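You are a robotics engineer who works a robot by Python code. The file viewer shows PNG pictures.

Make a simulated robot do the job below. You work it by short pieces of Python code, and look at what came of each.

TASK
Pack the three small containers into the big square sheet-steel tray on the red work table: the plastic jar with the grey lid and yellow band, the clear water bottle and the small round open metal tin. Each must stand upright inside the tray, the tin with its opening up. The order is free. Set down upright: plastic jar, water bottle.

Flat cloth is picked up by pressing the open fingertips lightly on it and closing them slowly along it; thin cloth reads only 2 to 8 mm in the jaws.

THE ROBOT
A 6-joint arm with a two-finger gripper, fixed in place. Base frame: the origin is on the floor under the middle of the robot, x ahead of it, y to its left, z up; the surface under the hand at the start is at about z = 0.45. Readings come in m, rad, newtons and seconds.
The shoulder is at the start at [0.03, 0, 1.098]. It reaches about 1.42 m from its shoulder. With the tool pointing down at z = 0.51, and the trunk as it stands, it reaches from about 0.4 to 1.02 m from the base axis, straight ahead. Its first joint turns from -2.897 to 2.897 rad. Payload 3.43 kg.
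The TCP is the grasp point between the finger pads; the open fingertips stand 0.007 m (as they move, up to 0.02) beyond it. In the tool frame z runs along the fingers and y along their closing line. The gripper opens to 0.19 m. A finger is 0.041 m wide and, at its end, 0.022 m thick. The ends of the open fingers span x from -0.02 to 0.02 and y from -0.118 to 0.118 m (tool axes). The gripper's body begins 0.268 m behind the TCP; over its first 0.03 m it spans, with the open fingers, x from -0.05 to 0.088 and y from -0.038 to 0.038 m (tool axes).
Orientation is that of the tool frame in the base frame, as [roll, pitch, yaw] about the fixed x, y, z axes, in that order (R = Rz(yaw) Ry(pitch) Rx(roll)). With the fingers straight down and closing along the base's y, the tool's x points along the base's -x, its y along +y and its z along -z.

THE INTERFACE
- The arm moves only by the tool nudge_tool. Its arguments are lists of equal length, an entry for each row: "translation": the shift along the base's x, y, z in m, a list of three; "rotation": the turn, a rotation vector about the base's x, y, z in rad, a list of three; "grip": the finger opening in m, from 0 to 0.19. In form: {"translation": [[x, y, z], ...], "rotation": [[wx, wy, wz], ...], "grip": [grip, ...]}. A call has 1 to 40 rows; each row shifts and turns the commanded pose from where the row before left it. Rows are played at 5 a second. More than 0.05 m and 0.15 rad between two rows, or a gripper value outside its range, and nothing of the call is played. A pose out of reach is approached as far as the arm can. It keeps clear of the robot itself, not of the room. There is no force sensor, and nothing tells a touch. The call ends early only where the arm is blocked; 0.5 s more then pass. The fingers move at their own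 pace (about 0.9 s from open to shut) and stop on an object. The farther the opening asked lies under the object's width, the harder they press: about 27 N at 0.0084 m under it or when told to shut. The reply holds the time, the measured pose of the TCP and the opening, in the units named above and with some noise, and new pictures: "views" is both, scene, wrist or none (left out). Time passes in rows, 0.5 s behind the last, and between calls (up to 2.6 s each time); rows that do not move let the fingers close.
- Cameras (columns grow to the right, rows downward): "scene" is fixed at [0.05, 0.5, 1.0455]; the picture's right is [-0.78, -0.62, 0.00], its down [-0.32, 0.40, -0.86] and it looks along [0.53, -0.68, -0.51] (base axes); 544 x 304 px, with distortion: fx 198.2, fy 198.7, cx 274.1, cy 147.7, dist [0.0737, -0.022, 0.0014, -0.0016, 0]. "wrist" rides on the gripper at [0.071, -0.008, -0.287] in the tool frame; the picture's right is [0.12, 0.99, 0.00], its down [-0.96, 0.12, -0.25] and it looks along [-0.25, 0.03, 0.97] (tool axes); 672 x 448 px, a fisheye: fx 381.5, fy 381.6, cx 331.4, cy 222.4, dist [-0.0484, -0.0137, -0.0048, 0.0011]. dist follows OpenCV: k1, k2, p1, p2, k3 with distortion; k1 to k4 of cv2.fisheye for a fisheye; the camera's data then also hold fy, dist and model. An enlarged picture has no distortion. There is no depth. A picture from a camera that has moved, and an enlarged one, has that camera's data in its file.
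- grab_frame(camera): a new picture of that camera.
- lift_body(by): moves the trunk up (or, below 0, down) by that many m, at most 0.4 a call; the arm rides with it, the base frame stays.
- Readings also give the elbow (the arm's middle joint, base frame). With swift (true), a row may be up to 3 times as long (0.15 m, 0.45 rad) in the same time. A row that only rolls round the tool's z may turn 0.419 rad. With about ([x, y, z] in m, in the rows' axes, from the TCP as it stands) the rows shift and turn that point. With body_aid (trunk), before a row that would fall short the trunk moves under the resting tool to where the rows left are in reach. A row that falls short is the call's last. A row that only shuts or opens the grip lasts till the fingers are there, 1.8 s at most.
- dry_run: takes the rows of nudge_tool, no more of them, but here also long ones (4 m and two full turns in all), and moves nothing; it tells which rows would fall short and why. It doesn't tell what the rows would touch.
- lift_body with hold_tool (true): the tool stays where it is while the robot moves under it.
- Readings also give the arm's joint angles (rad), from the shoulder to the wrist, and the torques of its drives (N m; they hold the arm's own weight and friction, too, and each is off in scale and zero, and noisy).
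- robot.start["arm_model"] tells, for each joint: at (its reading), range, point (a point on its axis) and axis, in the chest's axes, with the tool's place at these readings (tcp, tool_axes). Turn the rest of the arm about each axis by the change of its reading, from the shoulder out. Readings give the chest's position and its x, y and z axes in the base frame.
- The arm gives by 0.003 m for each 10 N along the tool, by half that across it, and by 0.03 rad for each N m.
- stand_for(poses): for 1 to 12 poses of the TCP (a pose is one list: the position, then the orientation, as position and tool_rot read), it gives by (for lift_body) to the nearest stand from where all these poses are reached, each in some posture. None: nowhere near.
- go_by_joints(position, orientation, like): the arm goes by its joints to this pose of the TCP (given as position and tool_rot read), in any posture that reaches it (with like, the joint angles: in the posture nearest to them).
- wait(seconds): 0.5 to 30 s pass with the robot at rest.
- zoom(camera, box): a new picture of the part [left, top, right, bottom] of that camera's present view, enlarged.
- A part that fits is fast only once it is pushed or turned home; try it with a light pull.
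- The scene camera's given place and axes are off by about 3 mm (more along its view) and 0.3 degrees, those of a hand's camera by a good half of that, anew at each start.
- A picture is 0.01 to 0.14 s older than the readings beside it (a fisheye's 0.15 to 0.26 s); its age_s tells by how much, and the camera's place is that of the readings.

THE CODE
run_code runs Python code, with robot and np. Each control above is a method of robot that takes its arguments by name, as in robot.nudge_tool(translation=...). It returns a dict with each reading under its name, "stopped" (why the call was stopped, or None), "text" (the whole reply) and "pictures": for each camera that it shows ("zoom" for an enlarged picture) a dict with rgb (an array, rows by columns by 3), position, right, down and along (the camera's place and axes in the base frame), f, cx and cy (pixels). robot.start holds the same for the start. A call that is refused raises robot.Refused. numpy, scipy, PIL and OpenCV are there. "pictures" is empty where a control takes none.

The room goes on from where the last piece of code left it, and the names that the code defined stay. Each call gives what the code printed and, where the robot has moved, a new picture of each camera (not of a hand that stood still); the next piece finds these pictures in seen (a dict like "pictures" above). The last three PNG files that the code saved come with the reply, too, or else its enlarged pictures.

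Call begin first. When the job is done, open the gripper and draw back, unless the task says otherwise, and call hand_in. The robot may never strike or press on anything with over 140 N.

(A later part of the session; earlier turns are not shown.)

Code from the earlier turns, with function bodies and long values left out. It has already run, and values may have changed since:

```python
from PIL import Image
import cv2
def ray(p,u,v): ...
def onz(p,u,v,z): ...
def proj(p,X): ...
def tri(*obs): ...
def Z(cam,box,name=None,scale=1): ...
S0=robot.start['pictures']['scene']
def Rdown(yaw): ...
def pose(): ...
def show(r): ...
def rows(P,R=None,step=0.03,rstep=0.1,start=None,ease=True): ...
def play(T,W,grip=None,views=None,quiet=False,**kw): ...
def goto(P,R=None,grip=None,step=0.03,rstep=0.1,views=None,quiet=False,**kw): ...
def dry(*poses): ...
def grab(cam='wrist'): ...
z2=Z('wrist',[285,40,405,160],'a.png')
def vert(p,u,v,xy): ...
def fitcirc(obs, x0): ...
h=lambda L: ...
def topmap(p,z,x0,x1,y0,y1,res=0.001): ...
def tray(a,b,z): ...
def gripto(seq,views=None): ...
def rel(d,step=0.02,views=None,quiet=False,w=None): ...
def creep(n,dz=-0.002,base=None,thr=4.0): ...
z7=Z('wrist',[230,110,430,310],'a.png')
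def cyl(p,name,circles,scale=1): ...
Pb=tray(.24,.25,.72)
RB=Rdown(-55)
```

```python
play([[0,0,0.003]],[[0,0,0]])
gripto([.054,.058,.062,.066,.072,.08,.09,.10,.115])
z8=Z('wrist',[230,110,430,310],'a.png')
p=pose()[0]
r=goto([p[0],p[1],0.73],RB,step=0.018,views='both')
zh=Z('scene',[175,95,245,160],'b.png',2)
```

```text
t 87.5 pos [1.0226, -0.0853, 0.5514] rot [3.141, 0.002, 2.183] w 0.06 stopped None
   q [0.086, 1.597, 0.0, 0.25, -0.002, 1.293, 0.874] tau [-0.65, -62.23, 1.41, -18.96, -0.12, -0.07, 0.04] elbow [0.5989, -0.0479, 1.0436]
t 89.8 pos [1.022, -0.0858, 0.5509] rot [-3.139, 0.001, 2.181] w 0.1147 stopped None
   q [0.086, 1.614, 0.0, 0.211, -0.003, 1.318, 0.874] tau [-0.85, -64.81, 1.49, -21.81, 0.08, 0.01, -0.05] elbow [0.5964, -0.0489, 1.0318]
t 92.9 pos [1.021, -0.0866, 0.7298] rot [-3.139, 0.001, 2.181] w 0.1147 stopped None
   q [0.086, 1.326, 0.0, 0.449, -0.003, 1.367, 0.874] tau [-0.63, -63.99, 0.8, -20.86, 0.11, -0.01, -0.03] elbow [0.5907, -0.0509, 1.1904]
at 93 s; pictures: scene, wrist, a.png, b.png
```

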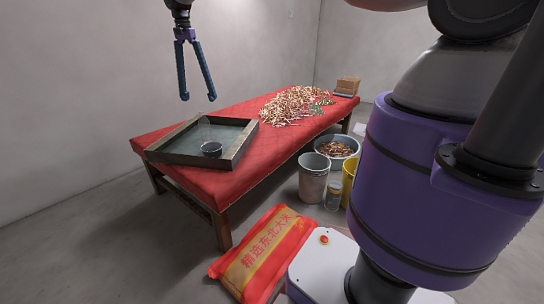

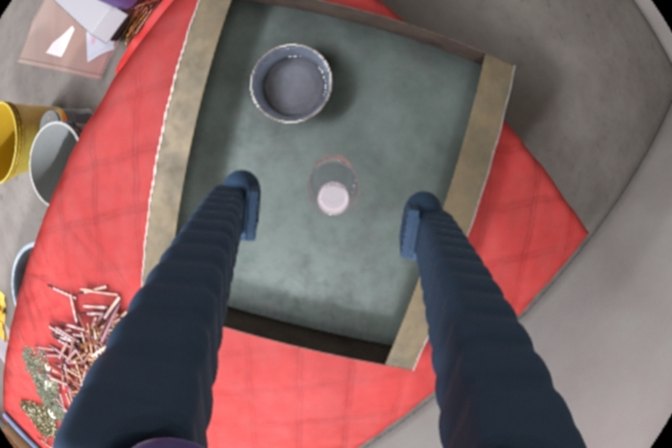

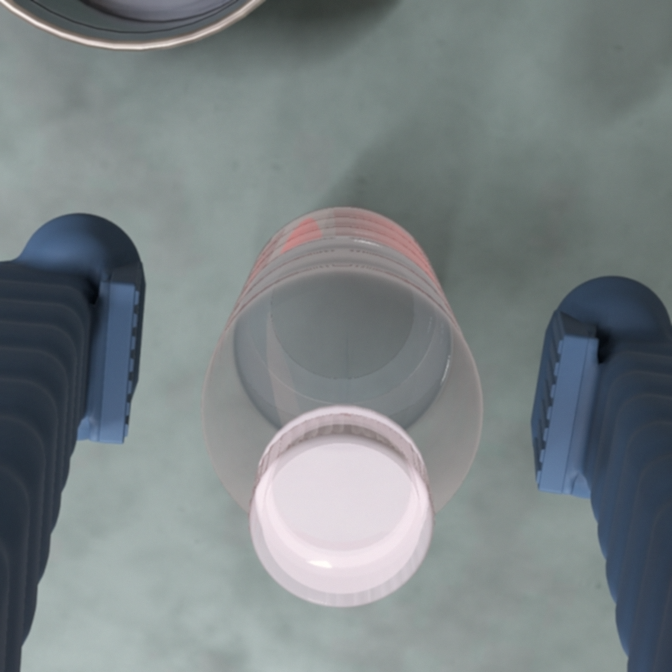

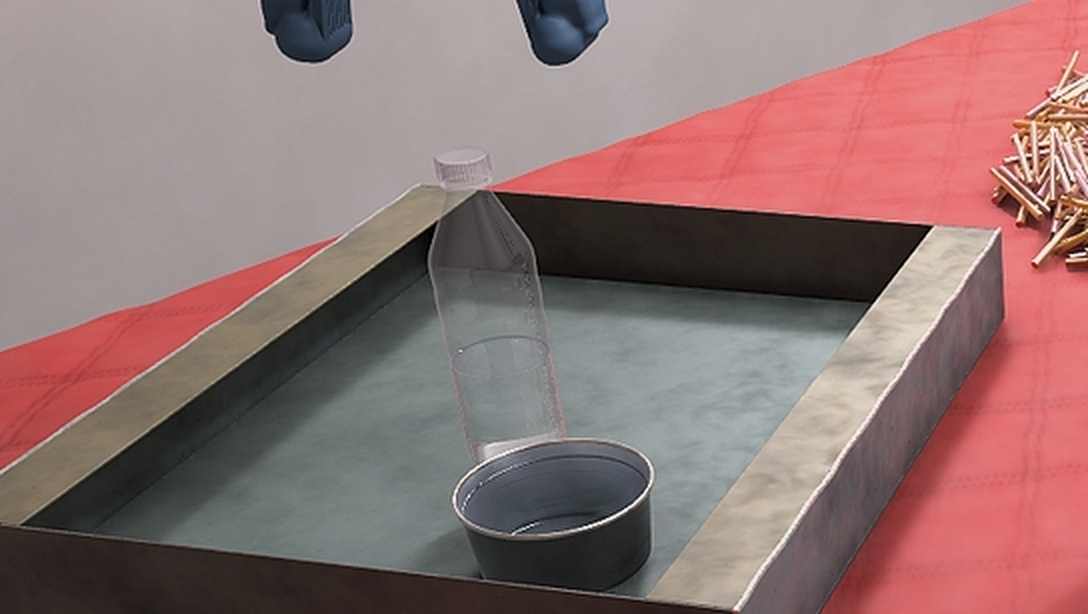

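```python
RJ=Rdown(29.5)
dry(([0.85,-0.2,0.75],RB),([0.42,-0.48,0.68],RJ),([0.345,-0.506,0.5],RJ),([0.345,-0.506,0.12],RJ),([0.345,-0.506,0.135],RJ),([0.325,-0.43,0.16],RJ),([0.34,-0.43,0.5],RJ),([0.42,-0.43,0.76],RJ))
goto([0.85,-0.2,0.75],RB,grip=0.125,step=0.04,quiet=True)
goto([0.42,-0.48,0.68],RJ,step=0.04,quiet=True)
goto([0.345,-0.506,0.52],RJ,step=0.03,quiet=True)
r=goto([0.345,-0.506,0.36],RJ,step=0.02,views='both'); W9=r['pictures']['wrist']
z9=Z('wrist',[190,60,470,340],'a.png')
```

```text
every row is in reach
t 104.6 pos [0.3443, -0.5076, 0.3614] rot [3.14, 0.0, -2.627] w 0.1249 stopped None
   q [1.016, 1.295, 0.0, 1.866, -0.012, -0.017, -1.517] tau [-0.86, -52.01, 1.11, -2.78, -0.2, 0.01, 0.2] elbow [0.3257, -0.4762, 1.208]
at 105 s; pictures: scene, wrist, a.png
```

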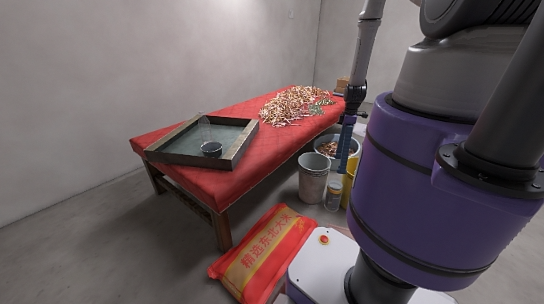

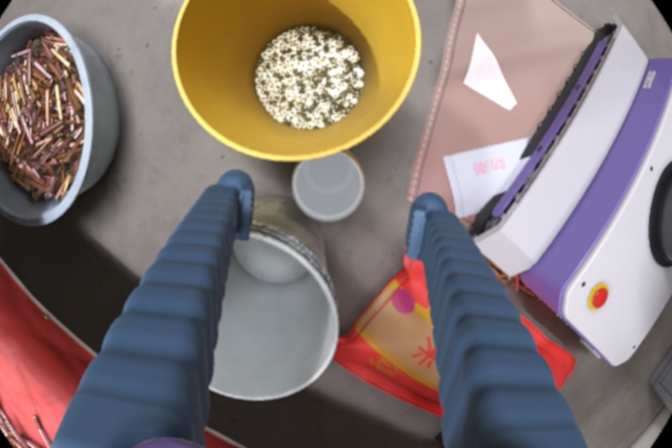

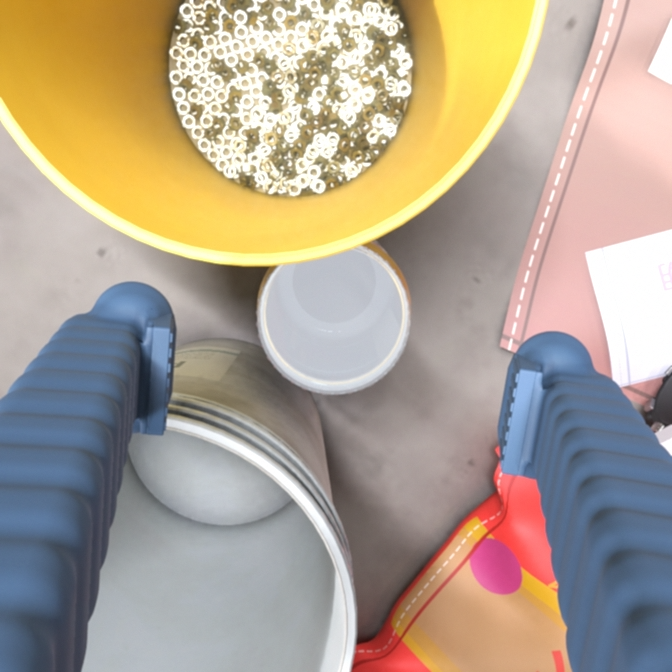

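```python
J=onz(z9,334,317,.198);print('jar',J,[onz(z9,u,v,.198) for u,v in [(257,317),(411,317),(334,394)]])
p,Rc=pose()
def tool(X): return Rc.T@(X-p)
print('yellow rim (tool x,y)',[tool(onz(z9,u,v,.306))[:2] for u,v in [(50,185),(100,221),(150,246),(200,261),(260,266),(320,258)]])
print('grey rim',[tool(onz(z9,u,v,.307))[:2] for u,v in [(168,415),(200,421),(250,444),(300,485)]])
print('pad corners',[tool(onz(z9,u,v,p[2]+0.025))[:2] for u,v in [(164,434),(170,329),(521,476),(519,370)]])
print('bulb',[tool(onz(z9,u,v,p[2]))[:2] for u,v in [(132,282),(554,331)]])
im,f=topmap(z9,0.306,0.22,0.5,-0.66,-0.38,res=0.0004)
for s in (1,-1):
    c=[p+Rc@np.array([a,s*b,0]) for a,b in [(.0205,.0625),(.0205,.086),(-.0205,.086),(-.0205,.0625)]]
    cv2.polylines(im,[np.array([f(q[0],q[1]) for q in c])],True,(255,0,0),1)
cv2.circle(im,f(J[0],J[1]),int(.047/.0004),(0,0,255),1)
Image.fromarray(im).save('a.png')
```

```text
jar [ 0.3464 -0.5109  0.198 ] [array([ 0.3722, -0.546 ,  0.198 ]), array([ 0.3205, -0.4757,  0.198 ]), array([ 0.3827, -0.4842,  0.198 ])]
yellow rim (tool x,y) [array([ 0.0569, -0.1285]), array([ 0.0448, -0.1073]), array([ 0.037 , -0.0859]), array([ 0.0333, -0.0645]), array([ 0.0342, -0.0391]), array([ 0.0406, -0.0142])]
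grey rim [array([-0.0357, -0.0732]), array([-0.0368, -0.059 ]), array([-0.0448, -0.0359]), array([-0.0615, -0.0116])]
pad corners [array([-0.0183, -0.0592]), array([ 0.0182, -0.0596]), array([-0.0188,  0.0647]), array([0.0182, 0.0575])]
bulb [array([ 0.0287, -0.0791]), array([0.0292, 0.0739])]
at 105 s; pictures: a.png
```

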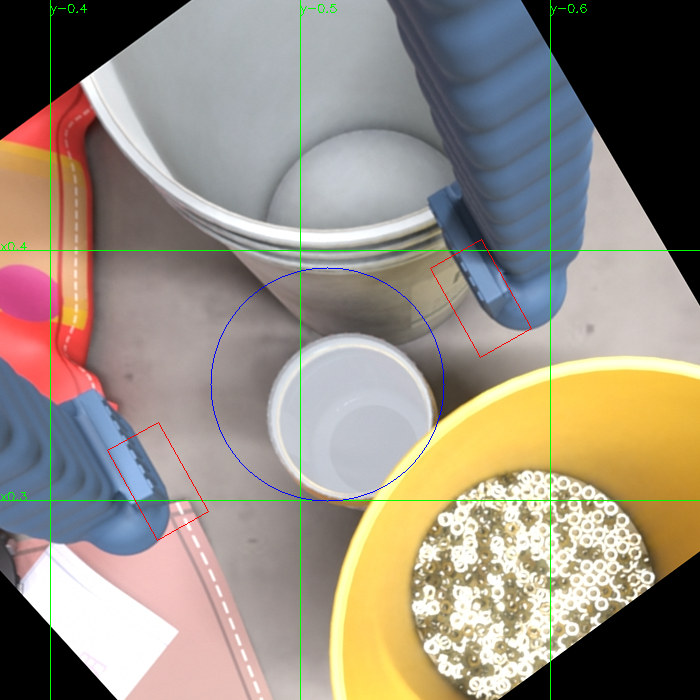

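```python
J=np.array([0.3462,-0.510,0])
tx,ty=RJ[:,0],RJ[:,1]
off=J+0.06*ty-0.006*tx
goto(off+[0,0,.35],RJ,step=0.02,quiet=True)
r=goto(off+[0,0,.235],RJ,step=0.015,views='both')
z10=Z('wrist',[190,60,470,340],'a.png')
zh=Z('scene',[300,150,365,225],'b.png',2)
p,Rc=pose()
```

```text
t 108.9 pos [0.3217, -0.4557, 0.2378] rot [3.14, -0.003, -2.627] w 0.1249 stopped None
   q [1.0, 1.511, 0.0, 1.803, 0.009, -0.173, -1.524] tau [0.17, -49.45, 0.77, 0.25, -0.07, -0.09, 0.01] elbow [0.3388, -0.4793, 1.0898]
at 109 s; pictures: scene, wrist, a.png, b.png
```

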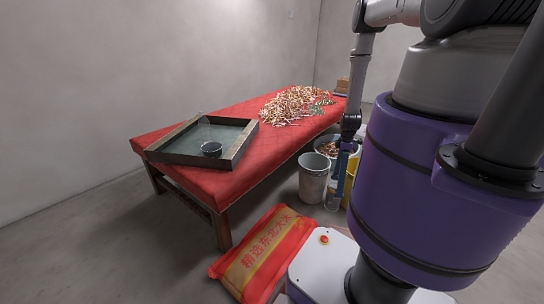

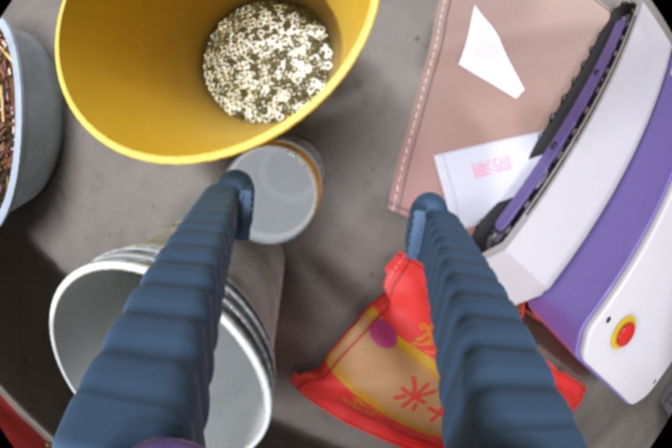

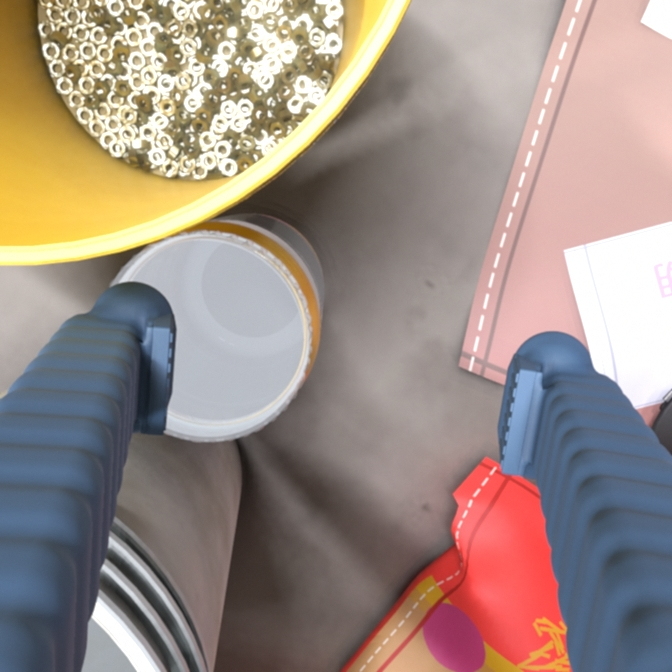

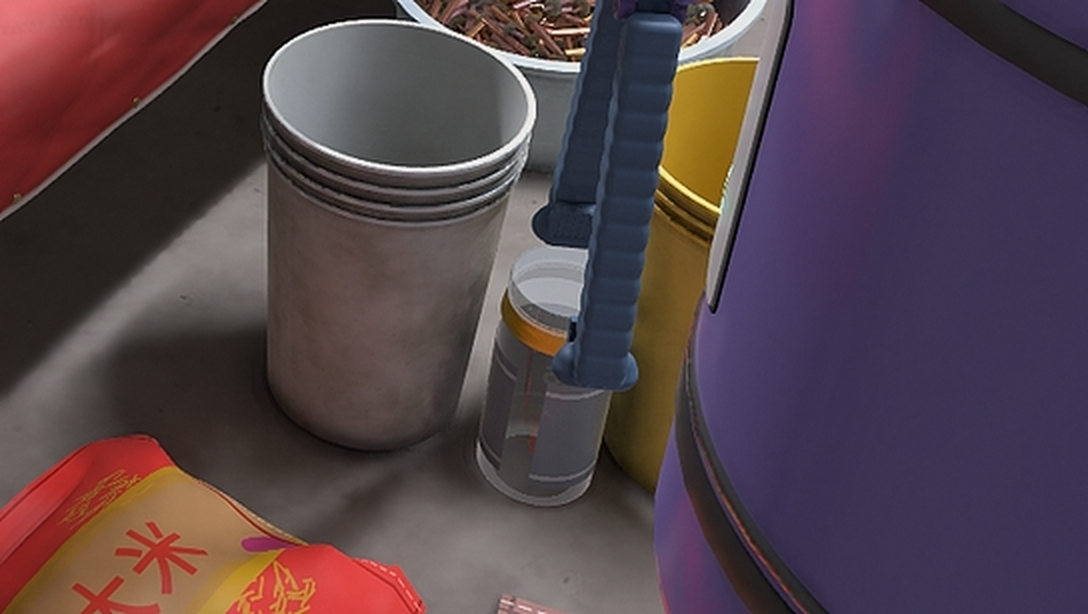

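```python
print(fitcirc([(z9,[(257,317),(411,317),(334,394)]),(z10,[(313,335),(208,442),(208,231),(135,259)]),(z2,[(118,281),(328,281),(223,168),(223,393)]),(z7,[(206,590),(100,462)])],[.345,-.508,.2,.044]))
r=goto(J-0.001*tx+[0,0,.233],RJ,step=0.008,views='both')
z11=Z('wrist',[190,60,470,340],'a.png')
zh=Z('scene',[300,150,365,225],'b.png',2)
```

```text
(array([ 0.3463, -0.5068,  0.1916,  0.0447]), np.float64(0.0038430492867750814))
t 111.4 pos [0.3484, -0.5103, 0.2308] rot [3.138, 0.006, -2.627] w 0.1249 stopped None
   q [1.018, 1.524, 0.0, 1.653, -0.168, -0.033, -1.365] tau [0.26, -51.79, 1.24, -1.61, -0.14, 0.01, 0.02] elbow [0.3298, -0.485, 1.0726]
at 111 s; pictures: scene, wrist, a.png, b.png
```

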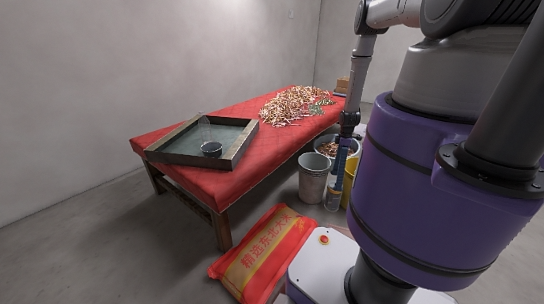

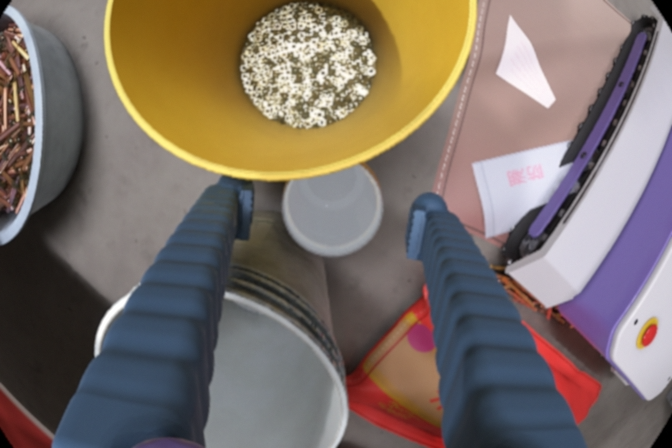

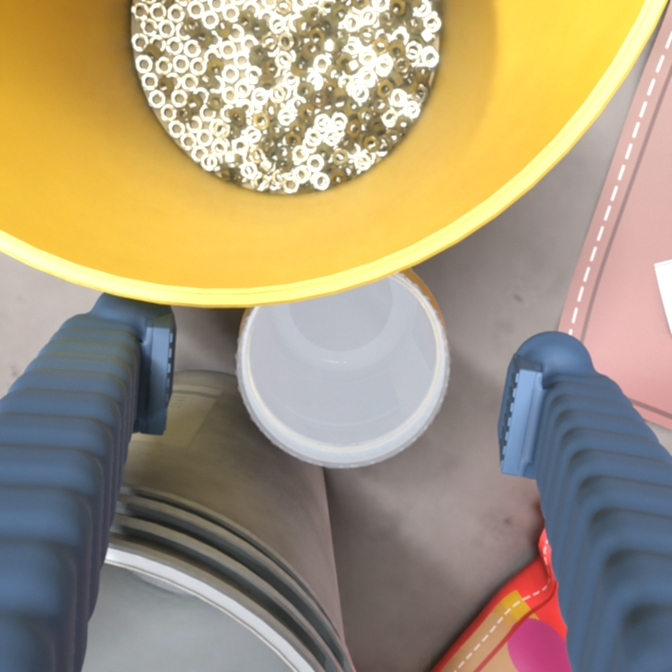

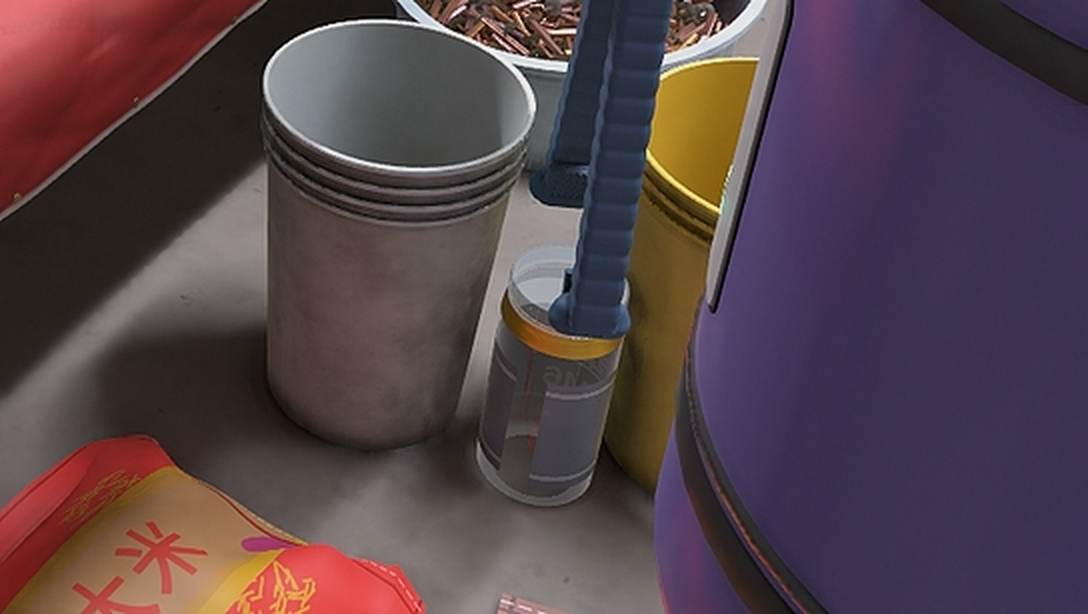

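```python
p,Rc=pose()
Jm=onz(z11,343,361,.196);print(Jm,tool(Jm))
print('yellow',[tool(onz(z11,u,v,.306))[:2] for u,v in [(100,292),(160,304),(220,308),(280,304)]])
print('grey',[tool(onz(z11,u,v,.307))[:2] for u,v in [(110,548),(170,566),(230,600)]])
goto([Jm[0],Jm[1],.17],RJ,step=0.01)
r=goto([Jm[0],Jm[1],.125],RJ,step=0.01,views='both')
z12=Z('wrist',[190,80,470,360],'a.png')
zh=Z('scene',[300,150,365,225],'b.png',2)
p,Rc=pose()
```

```text
[ 0.3443 -0.5109  0.196 ] [0.004  0.0014 0.0348]
yellow [array([ 0.0377, -0.0677]), array([ 0.0364, -0.0517]), array([ 0.0372, -0.0359]), array([ 0.0402, -0.0202])]
grey [array([-0.0351, -0.0613]), array([-0.0387, -0.0439]), array([-0.0474, -0.0259])]
t 113.9 pos [0.3439, -0.5086, 0.1721] rot [-3.137, -0.001, -2.626] w 0.1249 stopped None
   q [1.018, 1.627, 0.0, 1.55, 0.035, -0.04, -1.567] tau [-0.86, -51.63, 1.41, -2.5, -0.14, -0.07, 0.1] elbow [0.3293, -0.4826, 1.0191]
t 115.7 pos [0.3435, -0.5116, 0.1228] rot [3.137, 0.0, -2.628] w 0.1249 stopped None
   q [1.019, 1.716, 0.0, 1.431, 0.084, -0.003, -1.62] tau [-0.75, -51.35, 1.48, -3.0, -0.04, 0.0, 0.14] elbow [0.3223, -0.4723, 0.97]
at 116 s; pictures: scene, wrist, a.png, b.png
```

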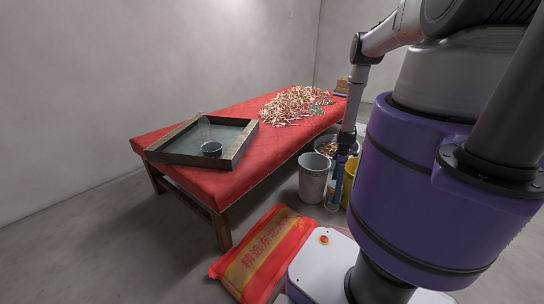

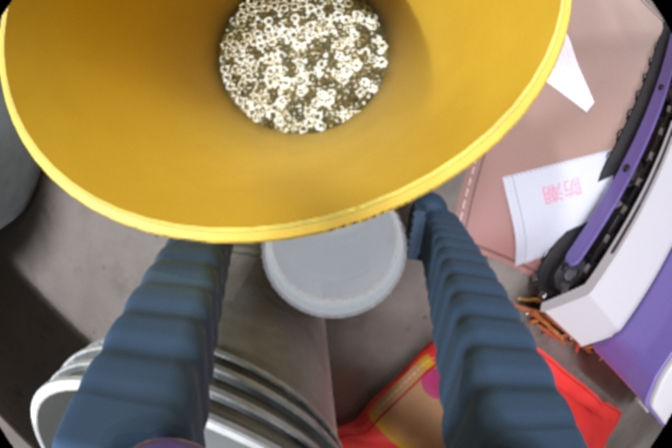

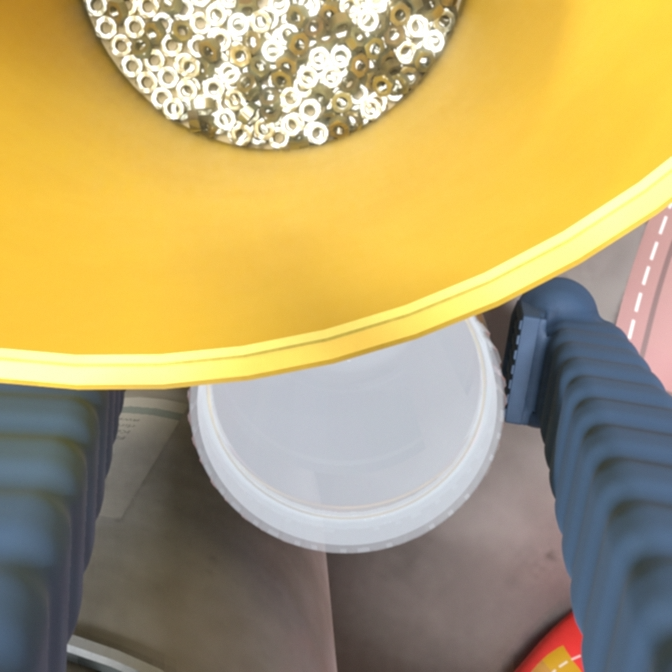

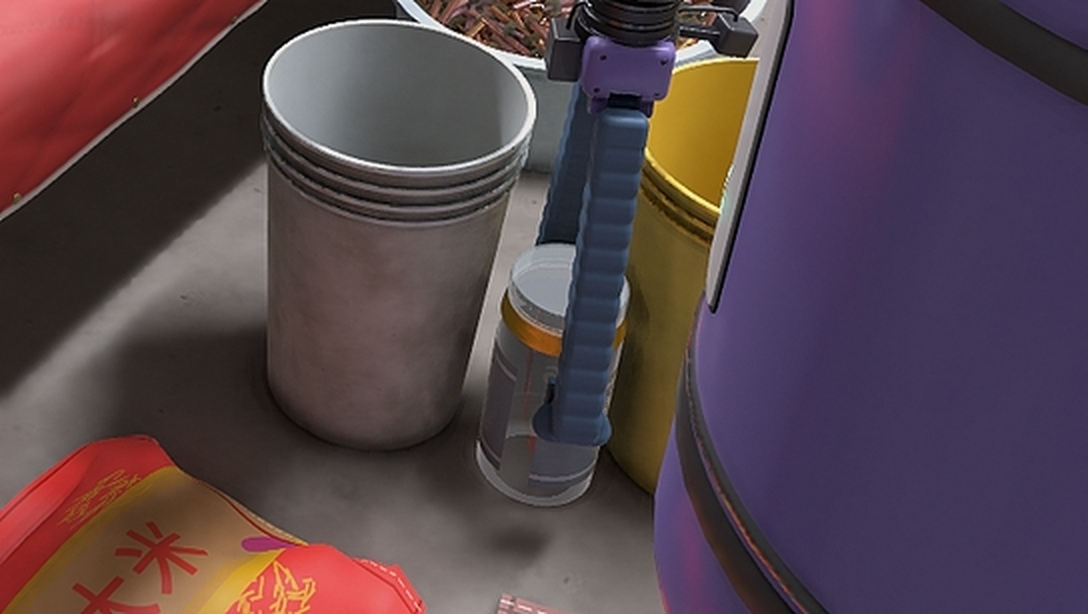

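```python
Jn=onz(z12,346,398,.196);t=tool(Jn);print(t,[tool(onz(z12,u,v,.196)) for u,v in [(188,400),(504,400),(346,554)]])
d=np.clip(t[0],-.003,.003)*tx+np.clip(t[1],-.004,.004)*ty
play([[d[0],d[1],0.001]],[[0,0,0]])
gripto([.117,.11,.105,.10,.096,.092,.088,.084,.08])
pj,Rj=pose()
z13=Z('wrist',[190,80,470,360],'c.png')
r=play([[0,0,.005]]*3,[[0,0,0]]*3,views='both')
z14=Z('wrist',[190,80,470,360],'a.png')
zh=Z('scene',[300,150,365,225],'b.png',2)
```

```text
[-0.0004  0.0003 -0.0732] [array([-0.0061, -0.043 , -0.0734]), array([ 0.0042,  0.0437, -0.073 ]), array([-0.0477,  0.006 , -0.0732])]
t 116.0 pos [0.3435, -0.5115, 0.1229] rot [3.139, -0.002, -2.628] w 0.1249 stopped None
   q [1.019, 1.714, 0.0, 1.433, 0.084, -0.005, -1.618] tau [-0.64, -51.5, 1.06, -2.67, -0.07, -0.04, 0.06] elbow [0.3223, -0.4723, 0.97]
t 119.0 pos [0.3453, -0.5115, 0.1251] rot [3.137, 0.0, -2.628] w 0.0996 stopped None
   q [1.019, 1.712, 0.0, 1.431, 0.086, -0.002, -1.621] tau [-0.63, -51.03, 1.73, -3.97, 0.03, -0.04, 0.06] elbow [0.3189, -0.4739, 0.9746]
t 120.0 pos [0.3444, -0.5102, 0.139] rot [3.137, -0.002, -2.628] w 0.0996 stopped None
   q [1.019, 1.684, 0.0, 1.47, 0.082, -0.012, -1.616] tau [-0.96, -51.44, 0.81, -2.99, 0.08, -0.07, -0.04] elbow [0.3235, -0.4762, 0.9853]
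at 120 s; pictures: scene, wrist, c.png, a.png, b.png
```

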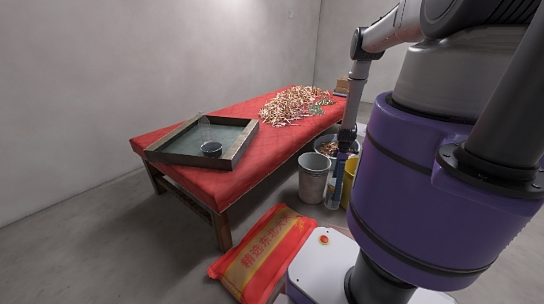

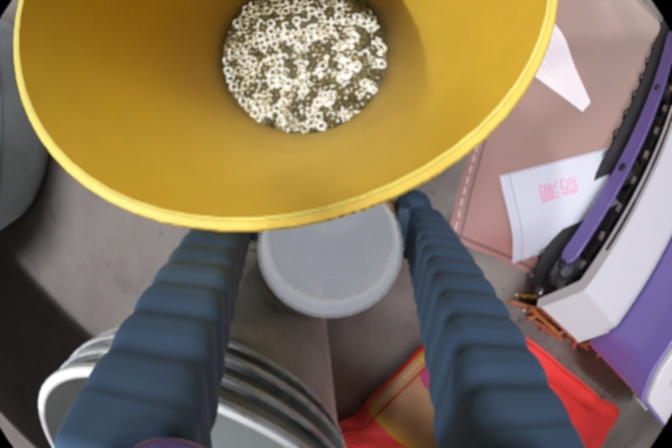

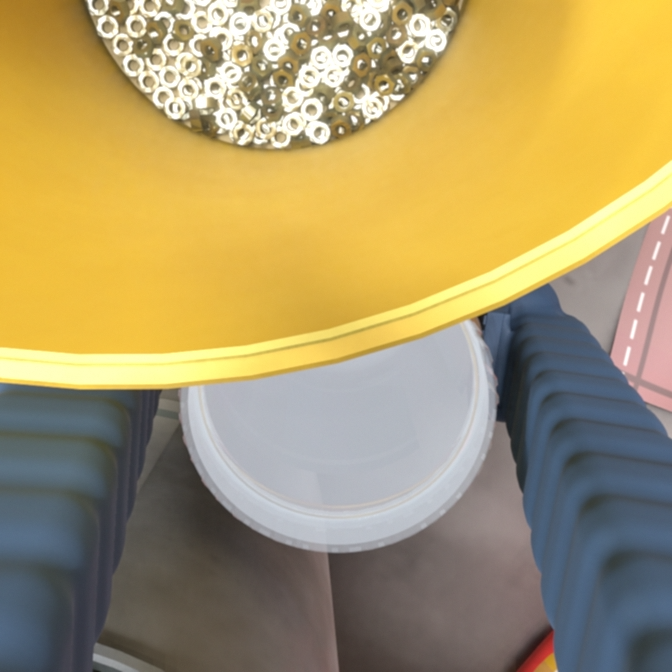

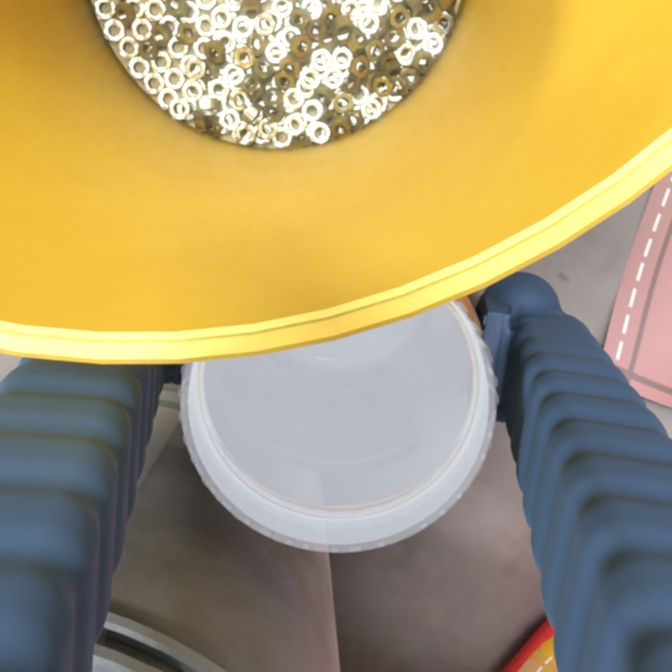

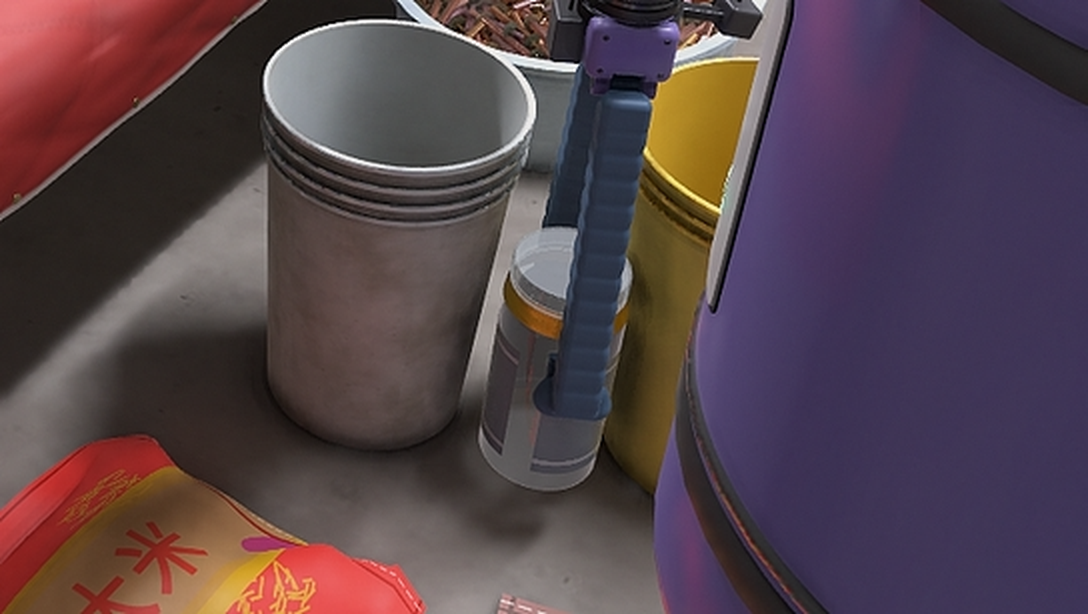

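```python
p=pose()[0]
goto(p+0.04*ty-0.004*tx+[0,0,.005],RJ,step=0.008)
q=p+0.085*ty-0.016*tx+[0,0,.02]
r=goto(q,RJ,step=0.012,views='both')
zh=Z('scene',[300,150,365,225],'b.png',2)
print(np.linalg.norm(q[:2]-[.2376,-.628])-.1204,np.linalg.norm(q[:2]-[.5056,-.506])-.1066)
Pj=tray(.36,.145,.76);print(Pj)
dry(([q[0],q[1],.5],RJ),([.45,-.43,.76],RJ),(Pj,Rdown(-40)),([*Pj[:2],.57],Rdown(-40)))
```

```text
t 122.1 pos [0.3283, -0.4752, 0.1432] rot [3.137, -0.002, -2.628] w 0.0996 stopped None
   q [1.009, 1.674, 0.0, 1.574, 0.005, -0.106, -1.531] tau [-0.57, -51.09, 1.65, -1.64, -0.13, -0.05, 0.11] elbow [0.3295, -0.4761, 0.9927]
t 124.2 pos [0.3162, -0.4282, 0.1599] rot [-3.136, 0.006, -2.629] w 0.0996 stopped None
   q [0.988, 1.649, 0.0, 1.714, -0.035, -0.229, -1.468] tau [-0.82, -49.04, 1.95, 1.2, 0.09, -0.04, -0.07] elbow [0.3418, -0.4692, 1.0061]
0.09427218843684458 0.09785340967017414
[ 0.983  -0.2405  0.76  ]
every row is in reach
at 124 s; pictures: scene, wrist, b.png
```

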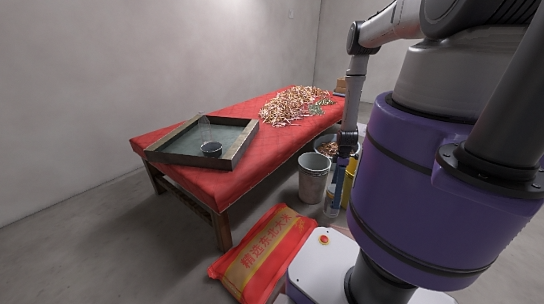

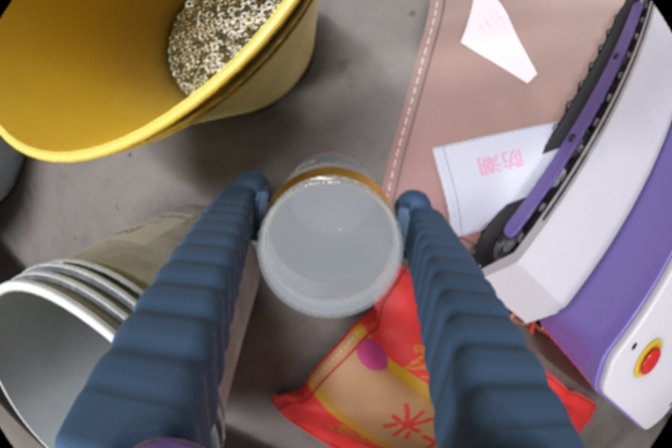

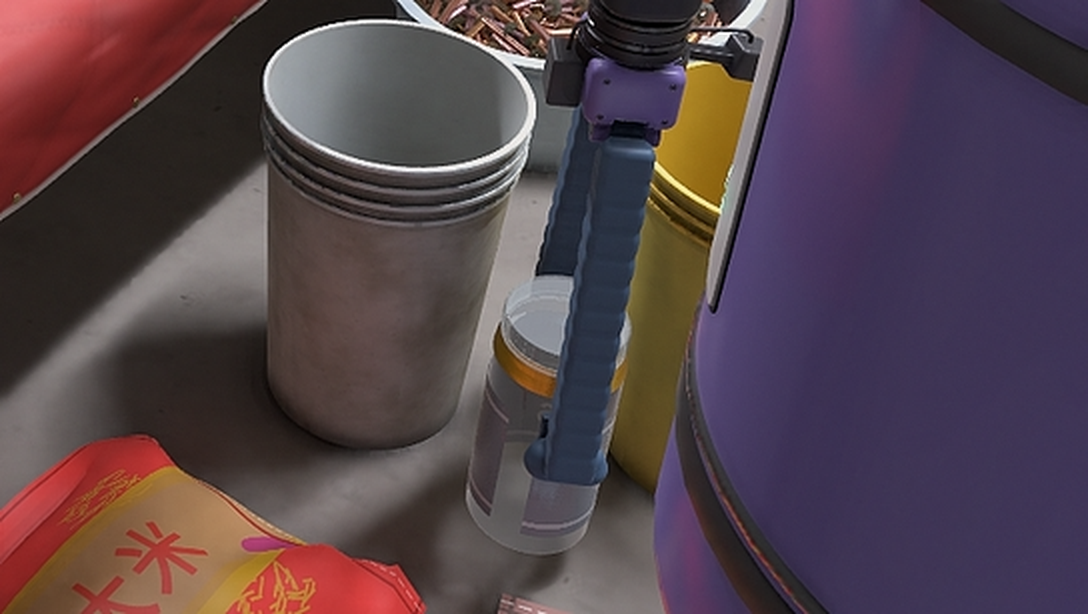

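```python
dry(([q[0],q[1],.5],RJ),([.45,-.43,.76],RJ),(Pj,RJ),([*Pj[:2],.57],RJ))
goto([q[0],q[1],.5],RJ,step=0.022)
goto([.45,-.43,.76],RJ,step=0.025)
r=goto(Pj,RJ,step=0.032,views='both')
z15=Z('wrist',[190,80,470,360],'a.png')
zh=Z('scene',[175,75,275,165],'b.png',2)
```

```text
every row is in reach
t 128.3 pos [0.3169, -0.4298, 0.5006] rot [3.14, -0.003, -2.625] w 0.0996 stopped None
   q [0.981, 1.033, 0.0, 2.204, 0.035, -0.096, -1.531] tau [-0.26, -46.2, 0.91, -2.02, -0.05, 0.01, 0.23] elbow [0.3165, -0.4271, 1.349]
t 131.7 pos [0.4523, -0.4271, 0.7583] rot [3.14, 0.001, -2.625] w 0.0996 stopped None
   q [0.794, 0.611, 0.0, 2.056, 0.003, 0.475, -1.312] tau [0.65, -41.84, 1.36, -12.99, 0.0, 0.0, 0.02] elbow [0.2851, -0.2597, 1.5371]
t 137.1 pos [0.9815, -0.2423, 0.7599] rot [-3.138, 0.001, -2.626] w 0.0996 stopped None
   q [0.25, 1.232, 0.0, 0.597, -0.002, 1.309, -0.764] tau [-0.58, -64.42, 1.13, -21.14, 0.02, -0.08, 0.02] elbow [0.5666, -0.1326, 1.2437]
at 137 s; pictures: scene, wrist, a.png, b.png
```

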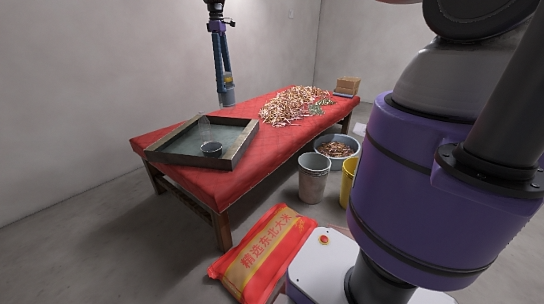

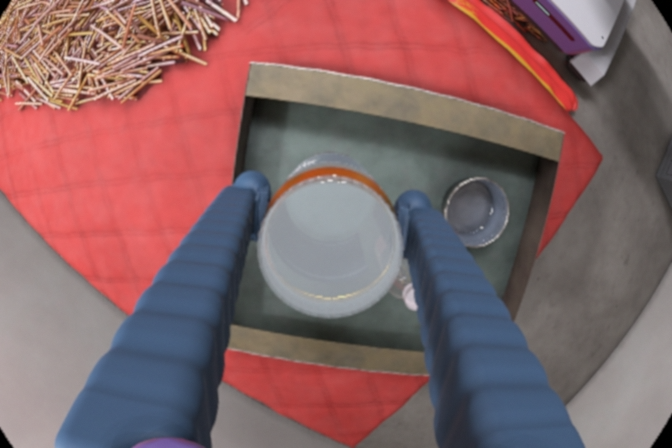

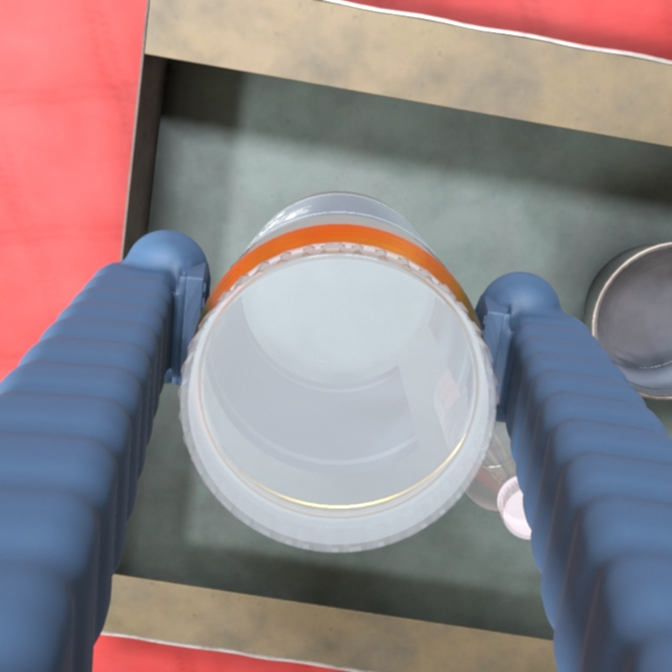

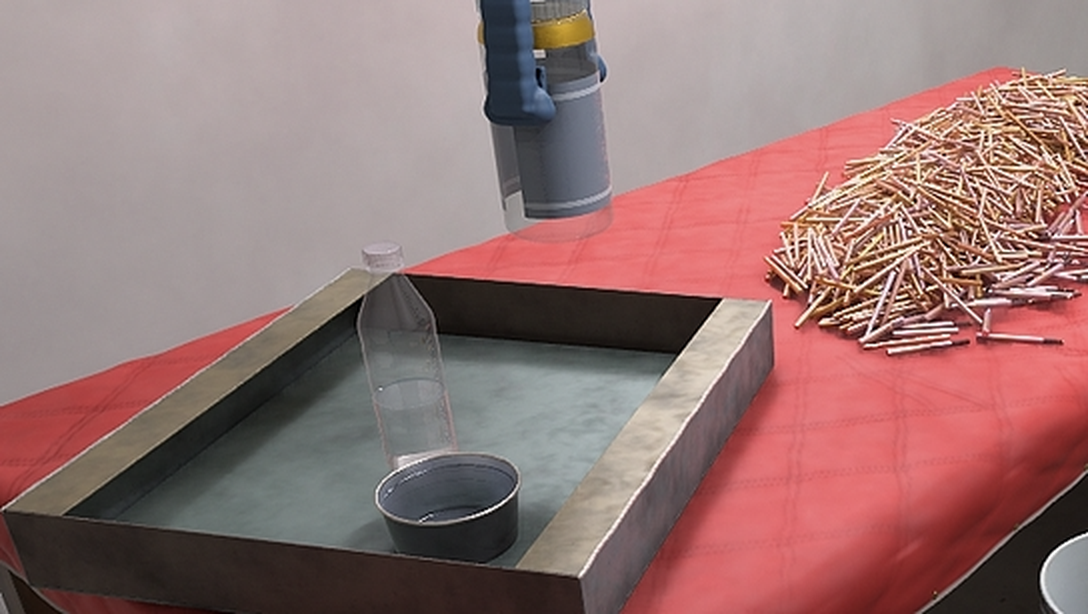

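```python
goto([*Pj[:2],.60],RJ,step=0.018)
play([[0,0,-.004]]*3,[[0,0,0]]*3)
r=creep(11,dz=-0.0017,thr=3.0)
z15=Z('wrist',[190,80,470,360],'a.png')
zh=Z('scene',[175,85,275,165],'b.png',2)
```

```text
t 139.8 pos [0.9819, -0.2398, 0.6029] rot [-3.138, 0.001, -2.626] w 0.0996 stopped None
   q [0.246, 1.388, 0.0, 0.606, -0.002, 1.143, -0.761] tau [-0.69, -65.3, 0.83, -21.05, -0.1, 0.0, 0.06] elbow [0.5814, -0.1378, 1.1558]
t 140.7 pos [0.9825, -0.2391, 0.5904] rot [-3.14, -0.002, -2.626] w 0.0996 stopped None
   q [0.246, 1.414, 0.0, 0.576, -0.002, 1.15, -0.761] tau [-0.91, -65.73, 0.79, -21.24, -0.14, -0.08, 0.11] elbow [0.5839, -0.1389, 1.1425]
0 cmd 0.5887 [0.9821, -0.2405, 0.5878] -64.81 -21.03 -0.06 0.0996
1 cmd 0.5870 [0.9839, -0.24, 0.5871] -63.89 -21.32 -0.09 0.0996
2 cmd 0.5853 [0.983, -0.2404, 0.5832] -65.55 -20.8 0.01 0.0996
3 cmd 0.5836 [0.9832, -0.2398, 0.5831] -65.49 -21.19 -0.11 0.0996
4 cmd 0.5819 [0.9819, -0.2395, 0.5801] -66.42 -21.22 -0.06 0.0996
5 cmd 0.5802 [0.9814, -0.2396, 0.5795] -65.64 -20.43 -0.18 0.0996
6 cmd 0.5785 [0.9818, -0.2389, 0.5777] -65.29 -20.78 0.01 0.0996
7 cmd 0.5768 [0.9818, -0.2391, 0.5776] -61.55 -18.2 -0.31 0.0996
touch
at 145 s; pictures: scene, wrist, a.png, b.png
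```

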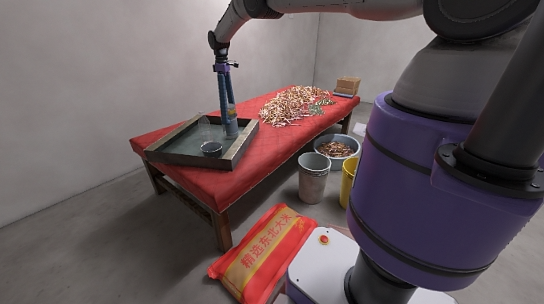

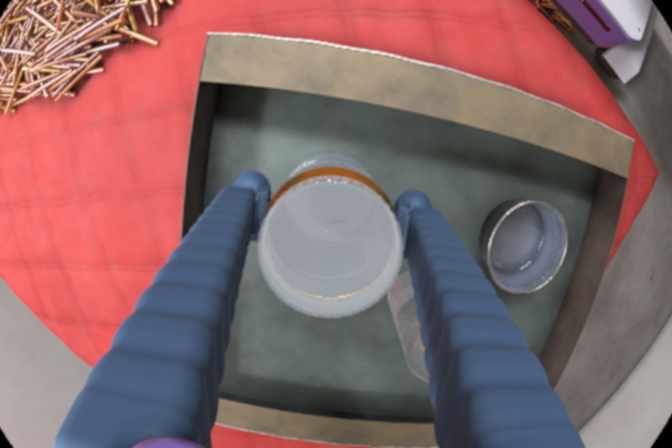

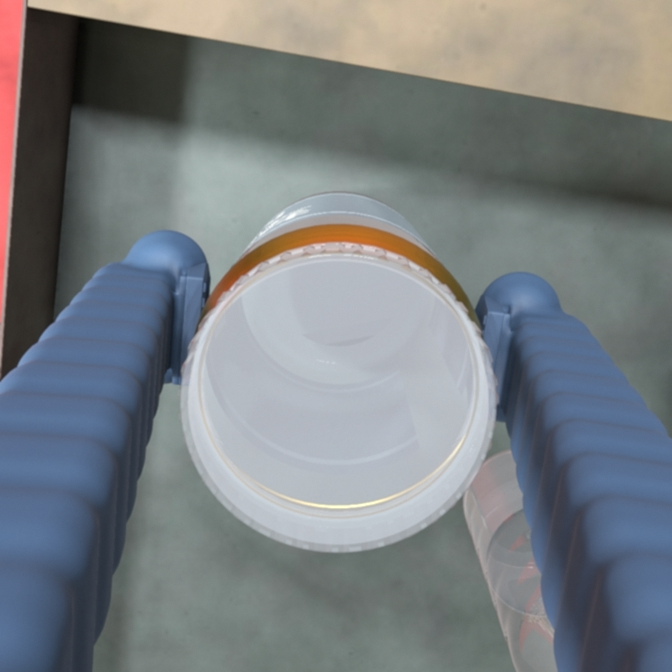

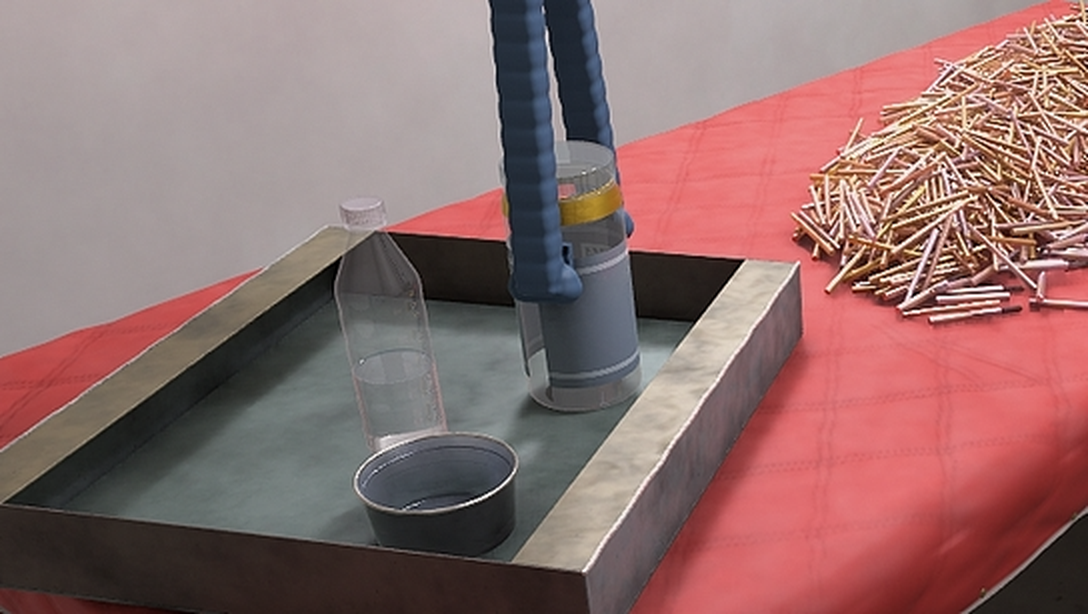

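```python
gripto([.09,.095,.099,.103,.108,.115,.125,.135,.14])
p=pose()[0]
goto([p[0],p[1],.76],RJ,step=0.018)
r=goto([0.86,-0.15,.80],Rdown(20),grip=0.19,step=0.03,views='both')
robot.wait(seconds=2)
zh=Z('scene',[135,90,275,180],'b.png',2)
zw2=Z('wrist',[170,80,490,400],'a.png')
S1=grab('scene')
d=np.abs(cv2.GaussianBlur(S1['rgb'],(3,3),0).astype(int)-cv2.GaussianBlur(S0['rgb'],(3,3),0).astype(int)).max(2)
Image.fromarray(np.clip(d*4,0,255).astype(np.uint8)).resize((1088,608)).save('c.png')
```

```text
t 148.2 pos [0.9824, -0.2406, 0.574] rot [-3.138, -0.007, -2.628] w 0.1396 stopped None
   q [0.244, 1.44, 0.0, 0.55, -0.007, 1.152, -0.757] tau [-0.64, -65.3, 0.7, -20.29, -0.06, 0.06, 0.13] elbow [0.5837, -0.1363, 1.1234]
t 151.2 pos [0.9841, -0.2396, 0.7612] rot [3.136, 0.003, -2.628] w 0.1396 stopped None
   q [0.248, 1.246, 0.0, 0.56, 0.005, 1.335, -0.766] tau [-0.98, -63.73, 1.19, -19.74, -0.13, -0.17, 0.1] elbow [0.567, -0.1357, 1.2355]
t 153.5 pos [0.8599, -0.1498, 0.7995] rot [-3.137, 0.003, -2.788] w 0.19 stopped None
   q [0.178, 0.867, 0.0, 1.323, -0.002, 0.948, -0.531] tau [0.22, -53.92, 1.73, -19.2, 0.04, -0.16, 0.04] elbow [0.486, -0.0815, 1.4308]
at 155 s; pictures: scene, wrist, b.png, a.png, c.png
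```

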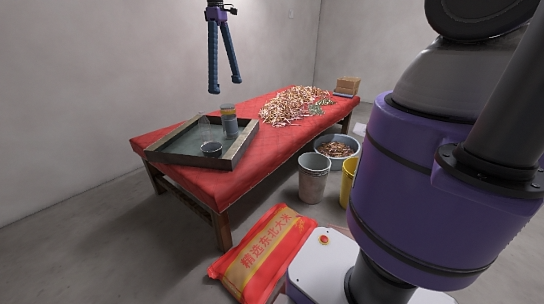

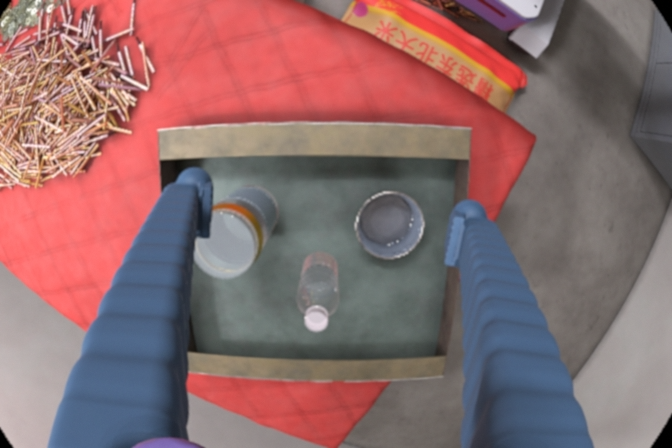

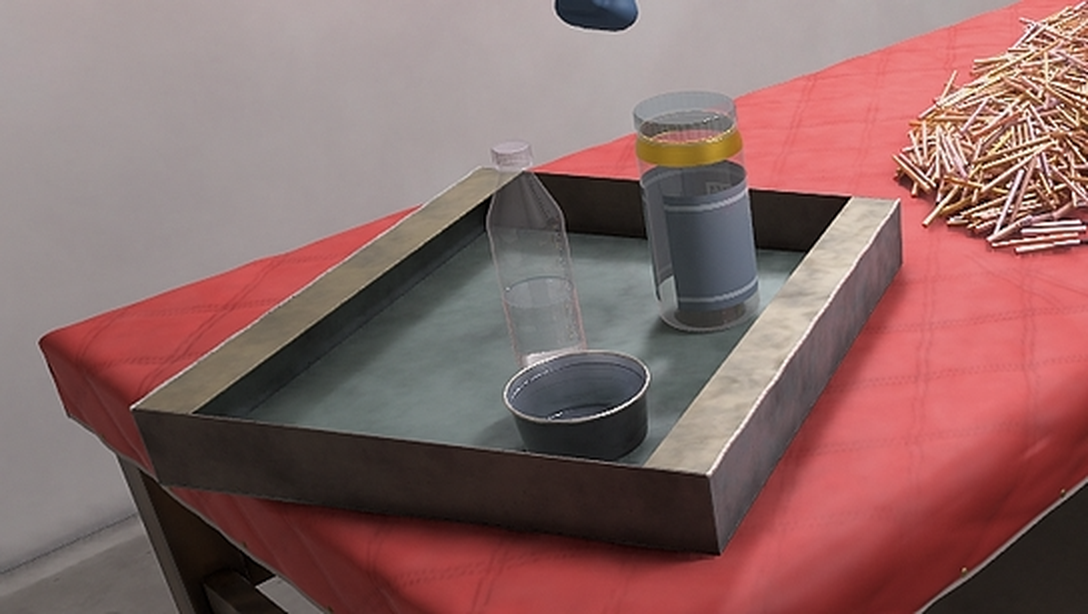

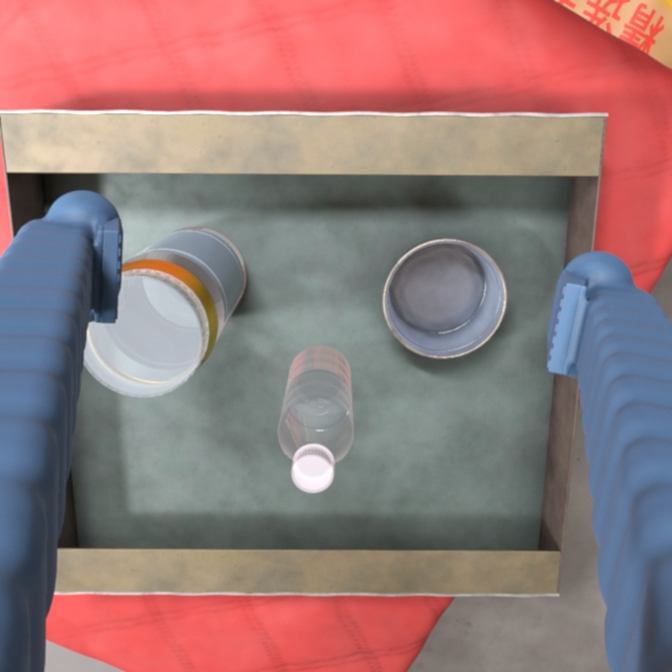

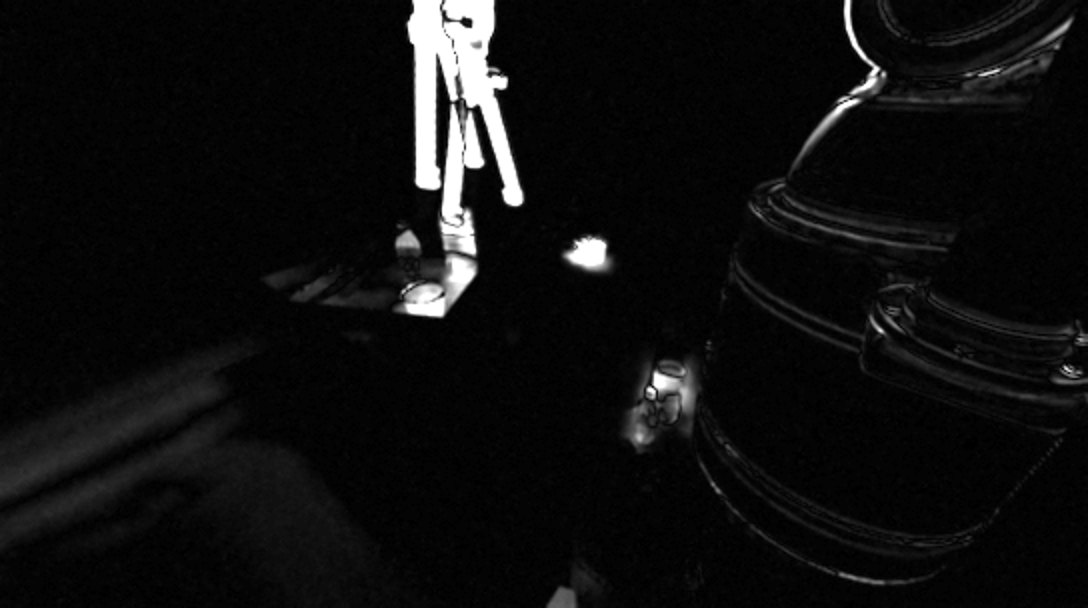

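Request:
hand_in()

```text
Handed in.
```

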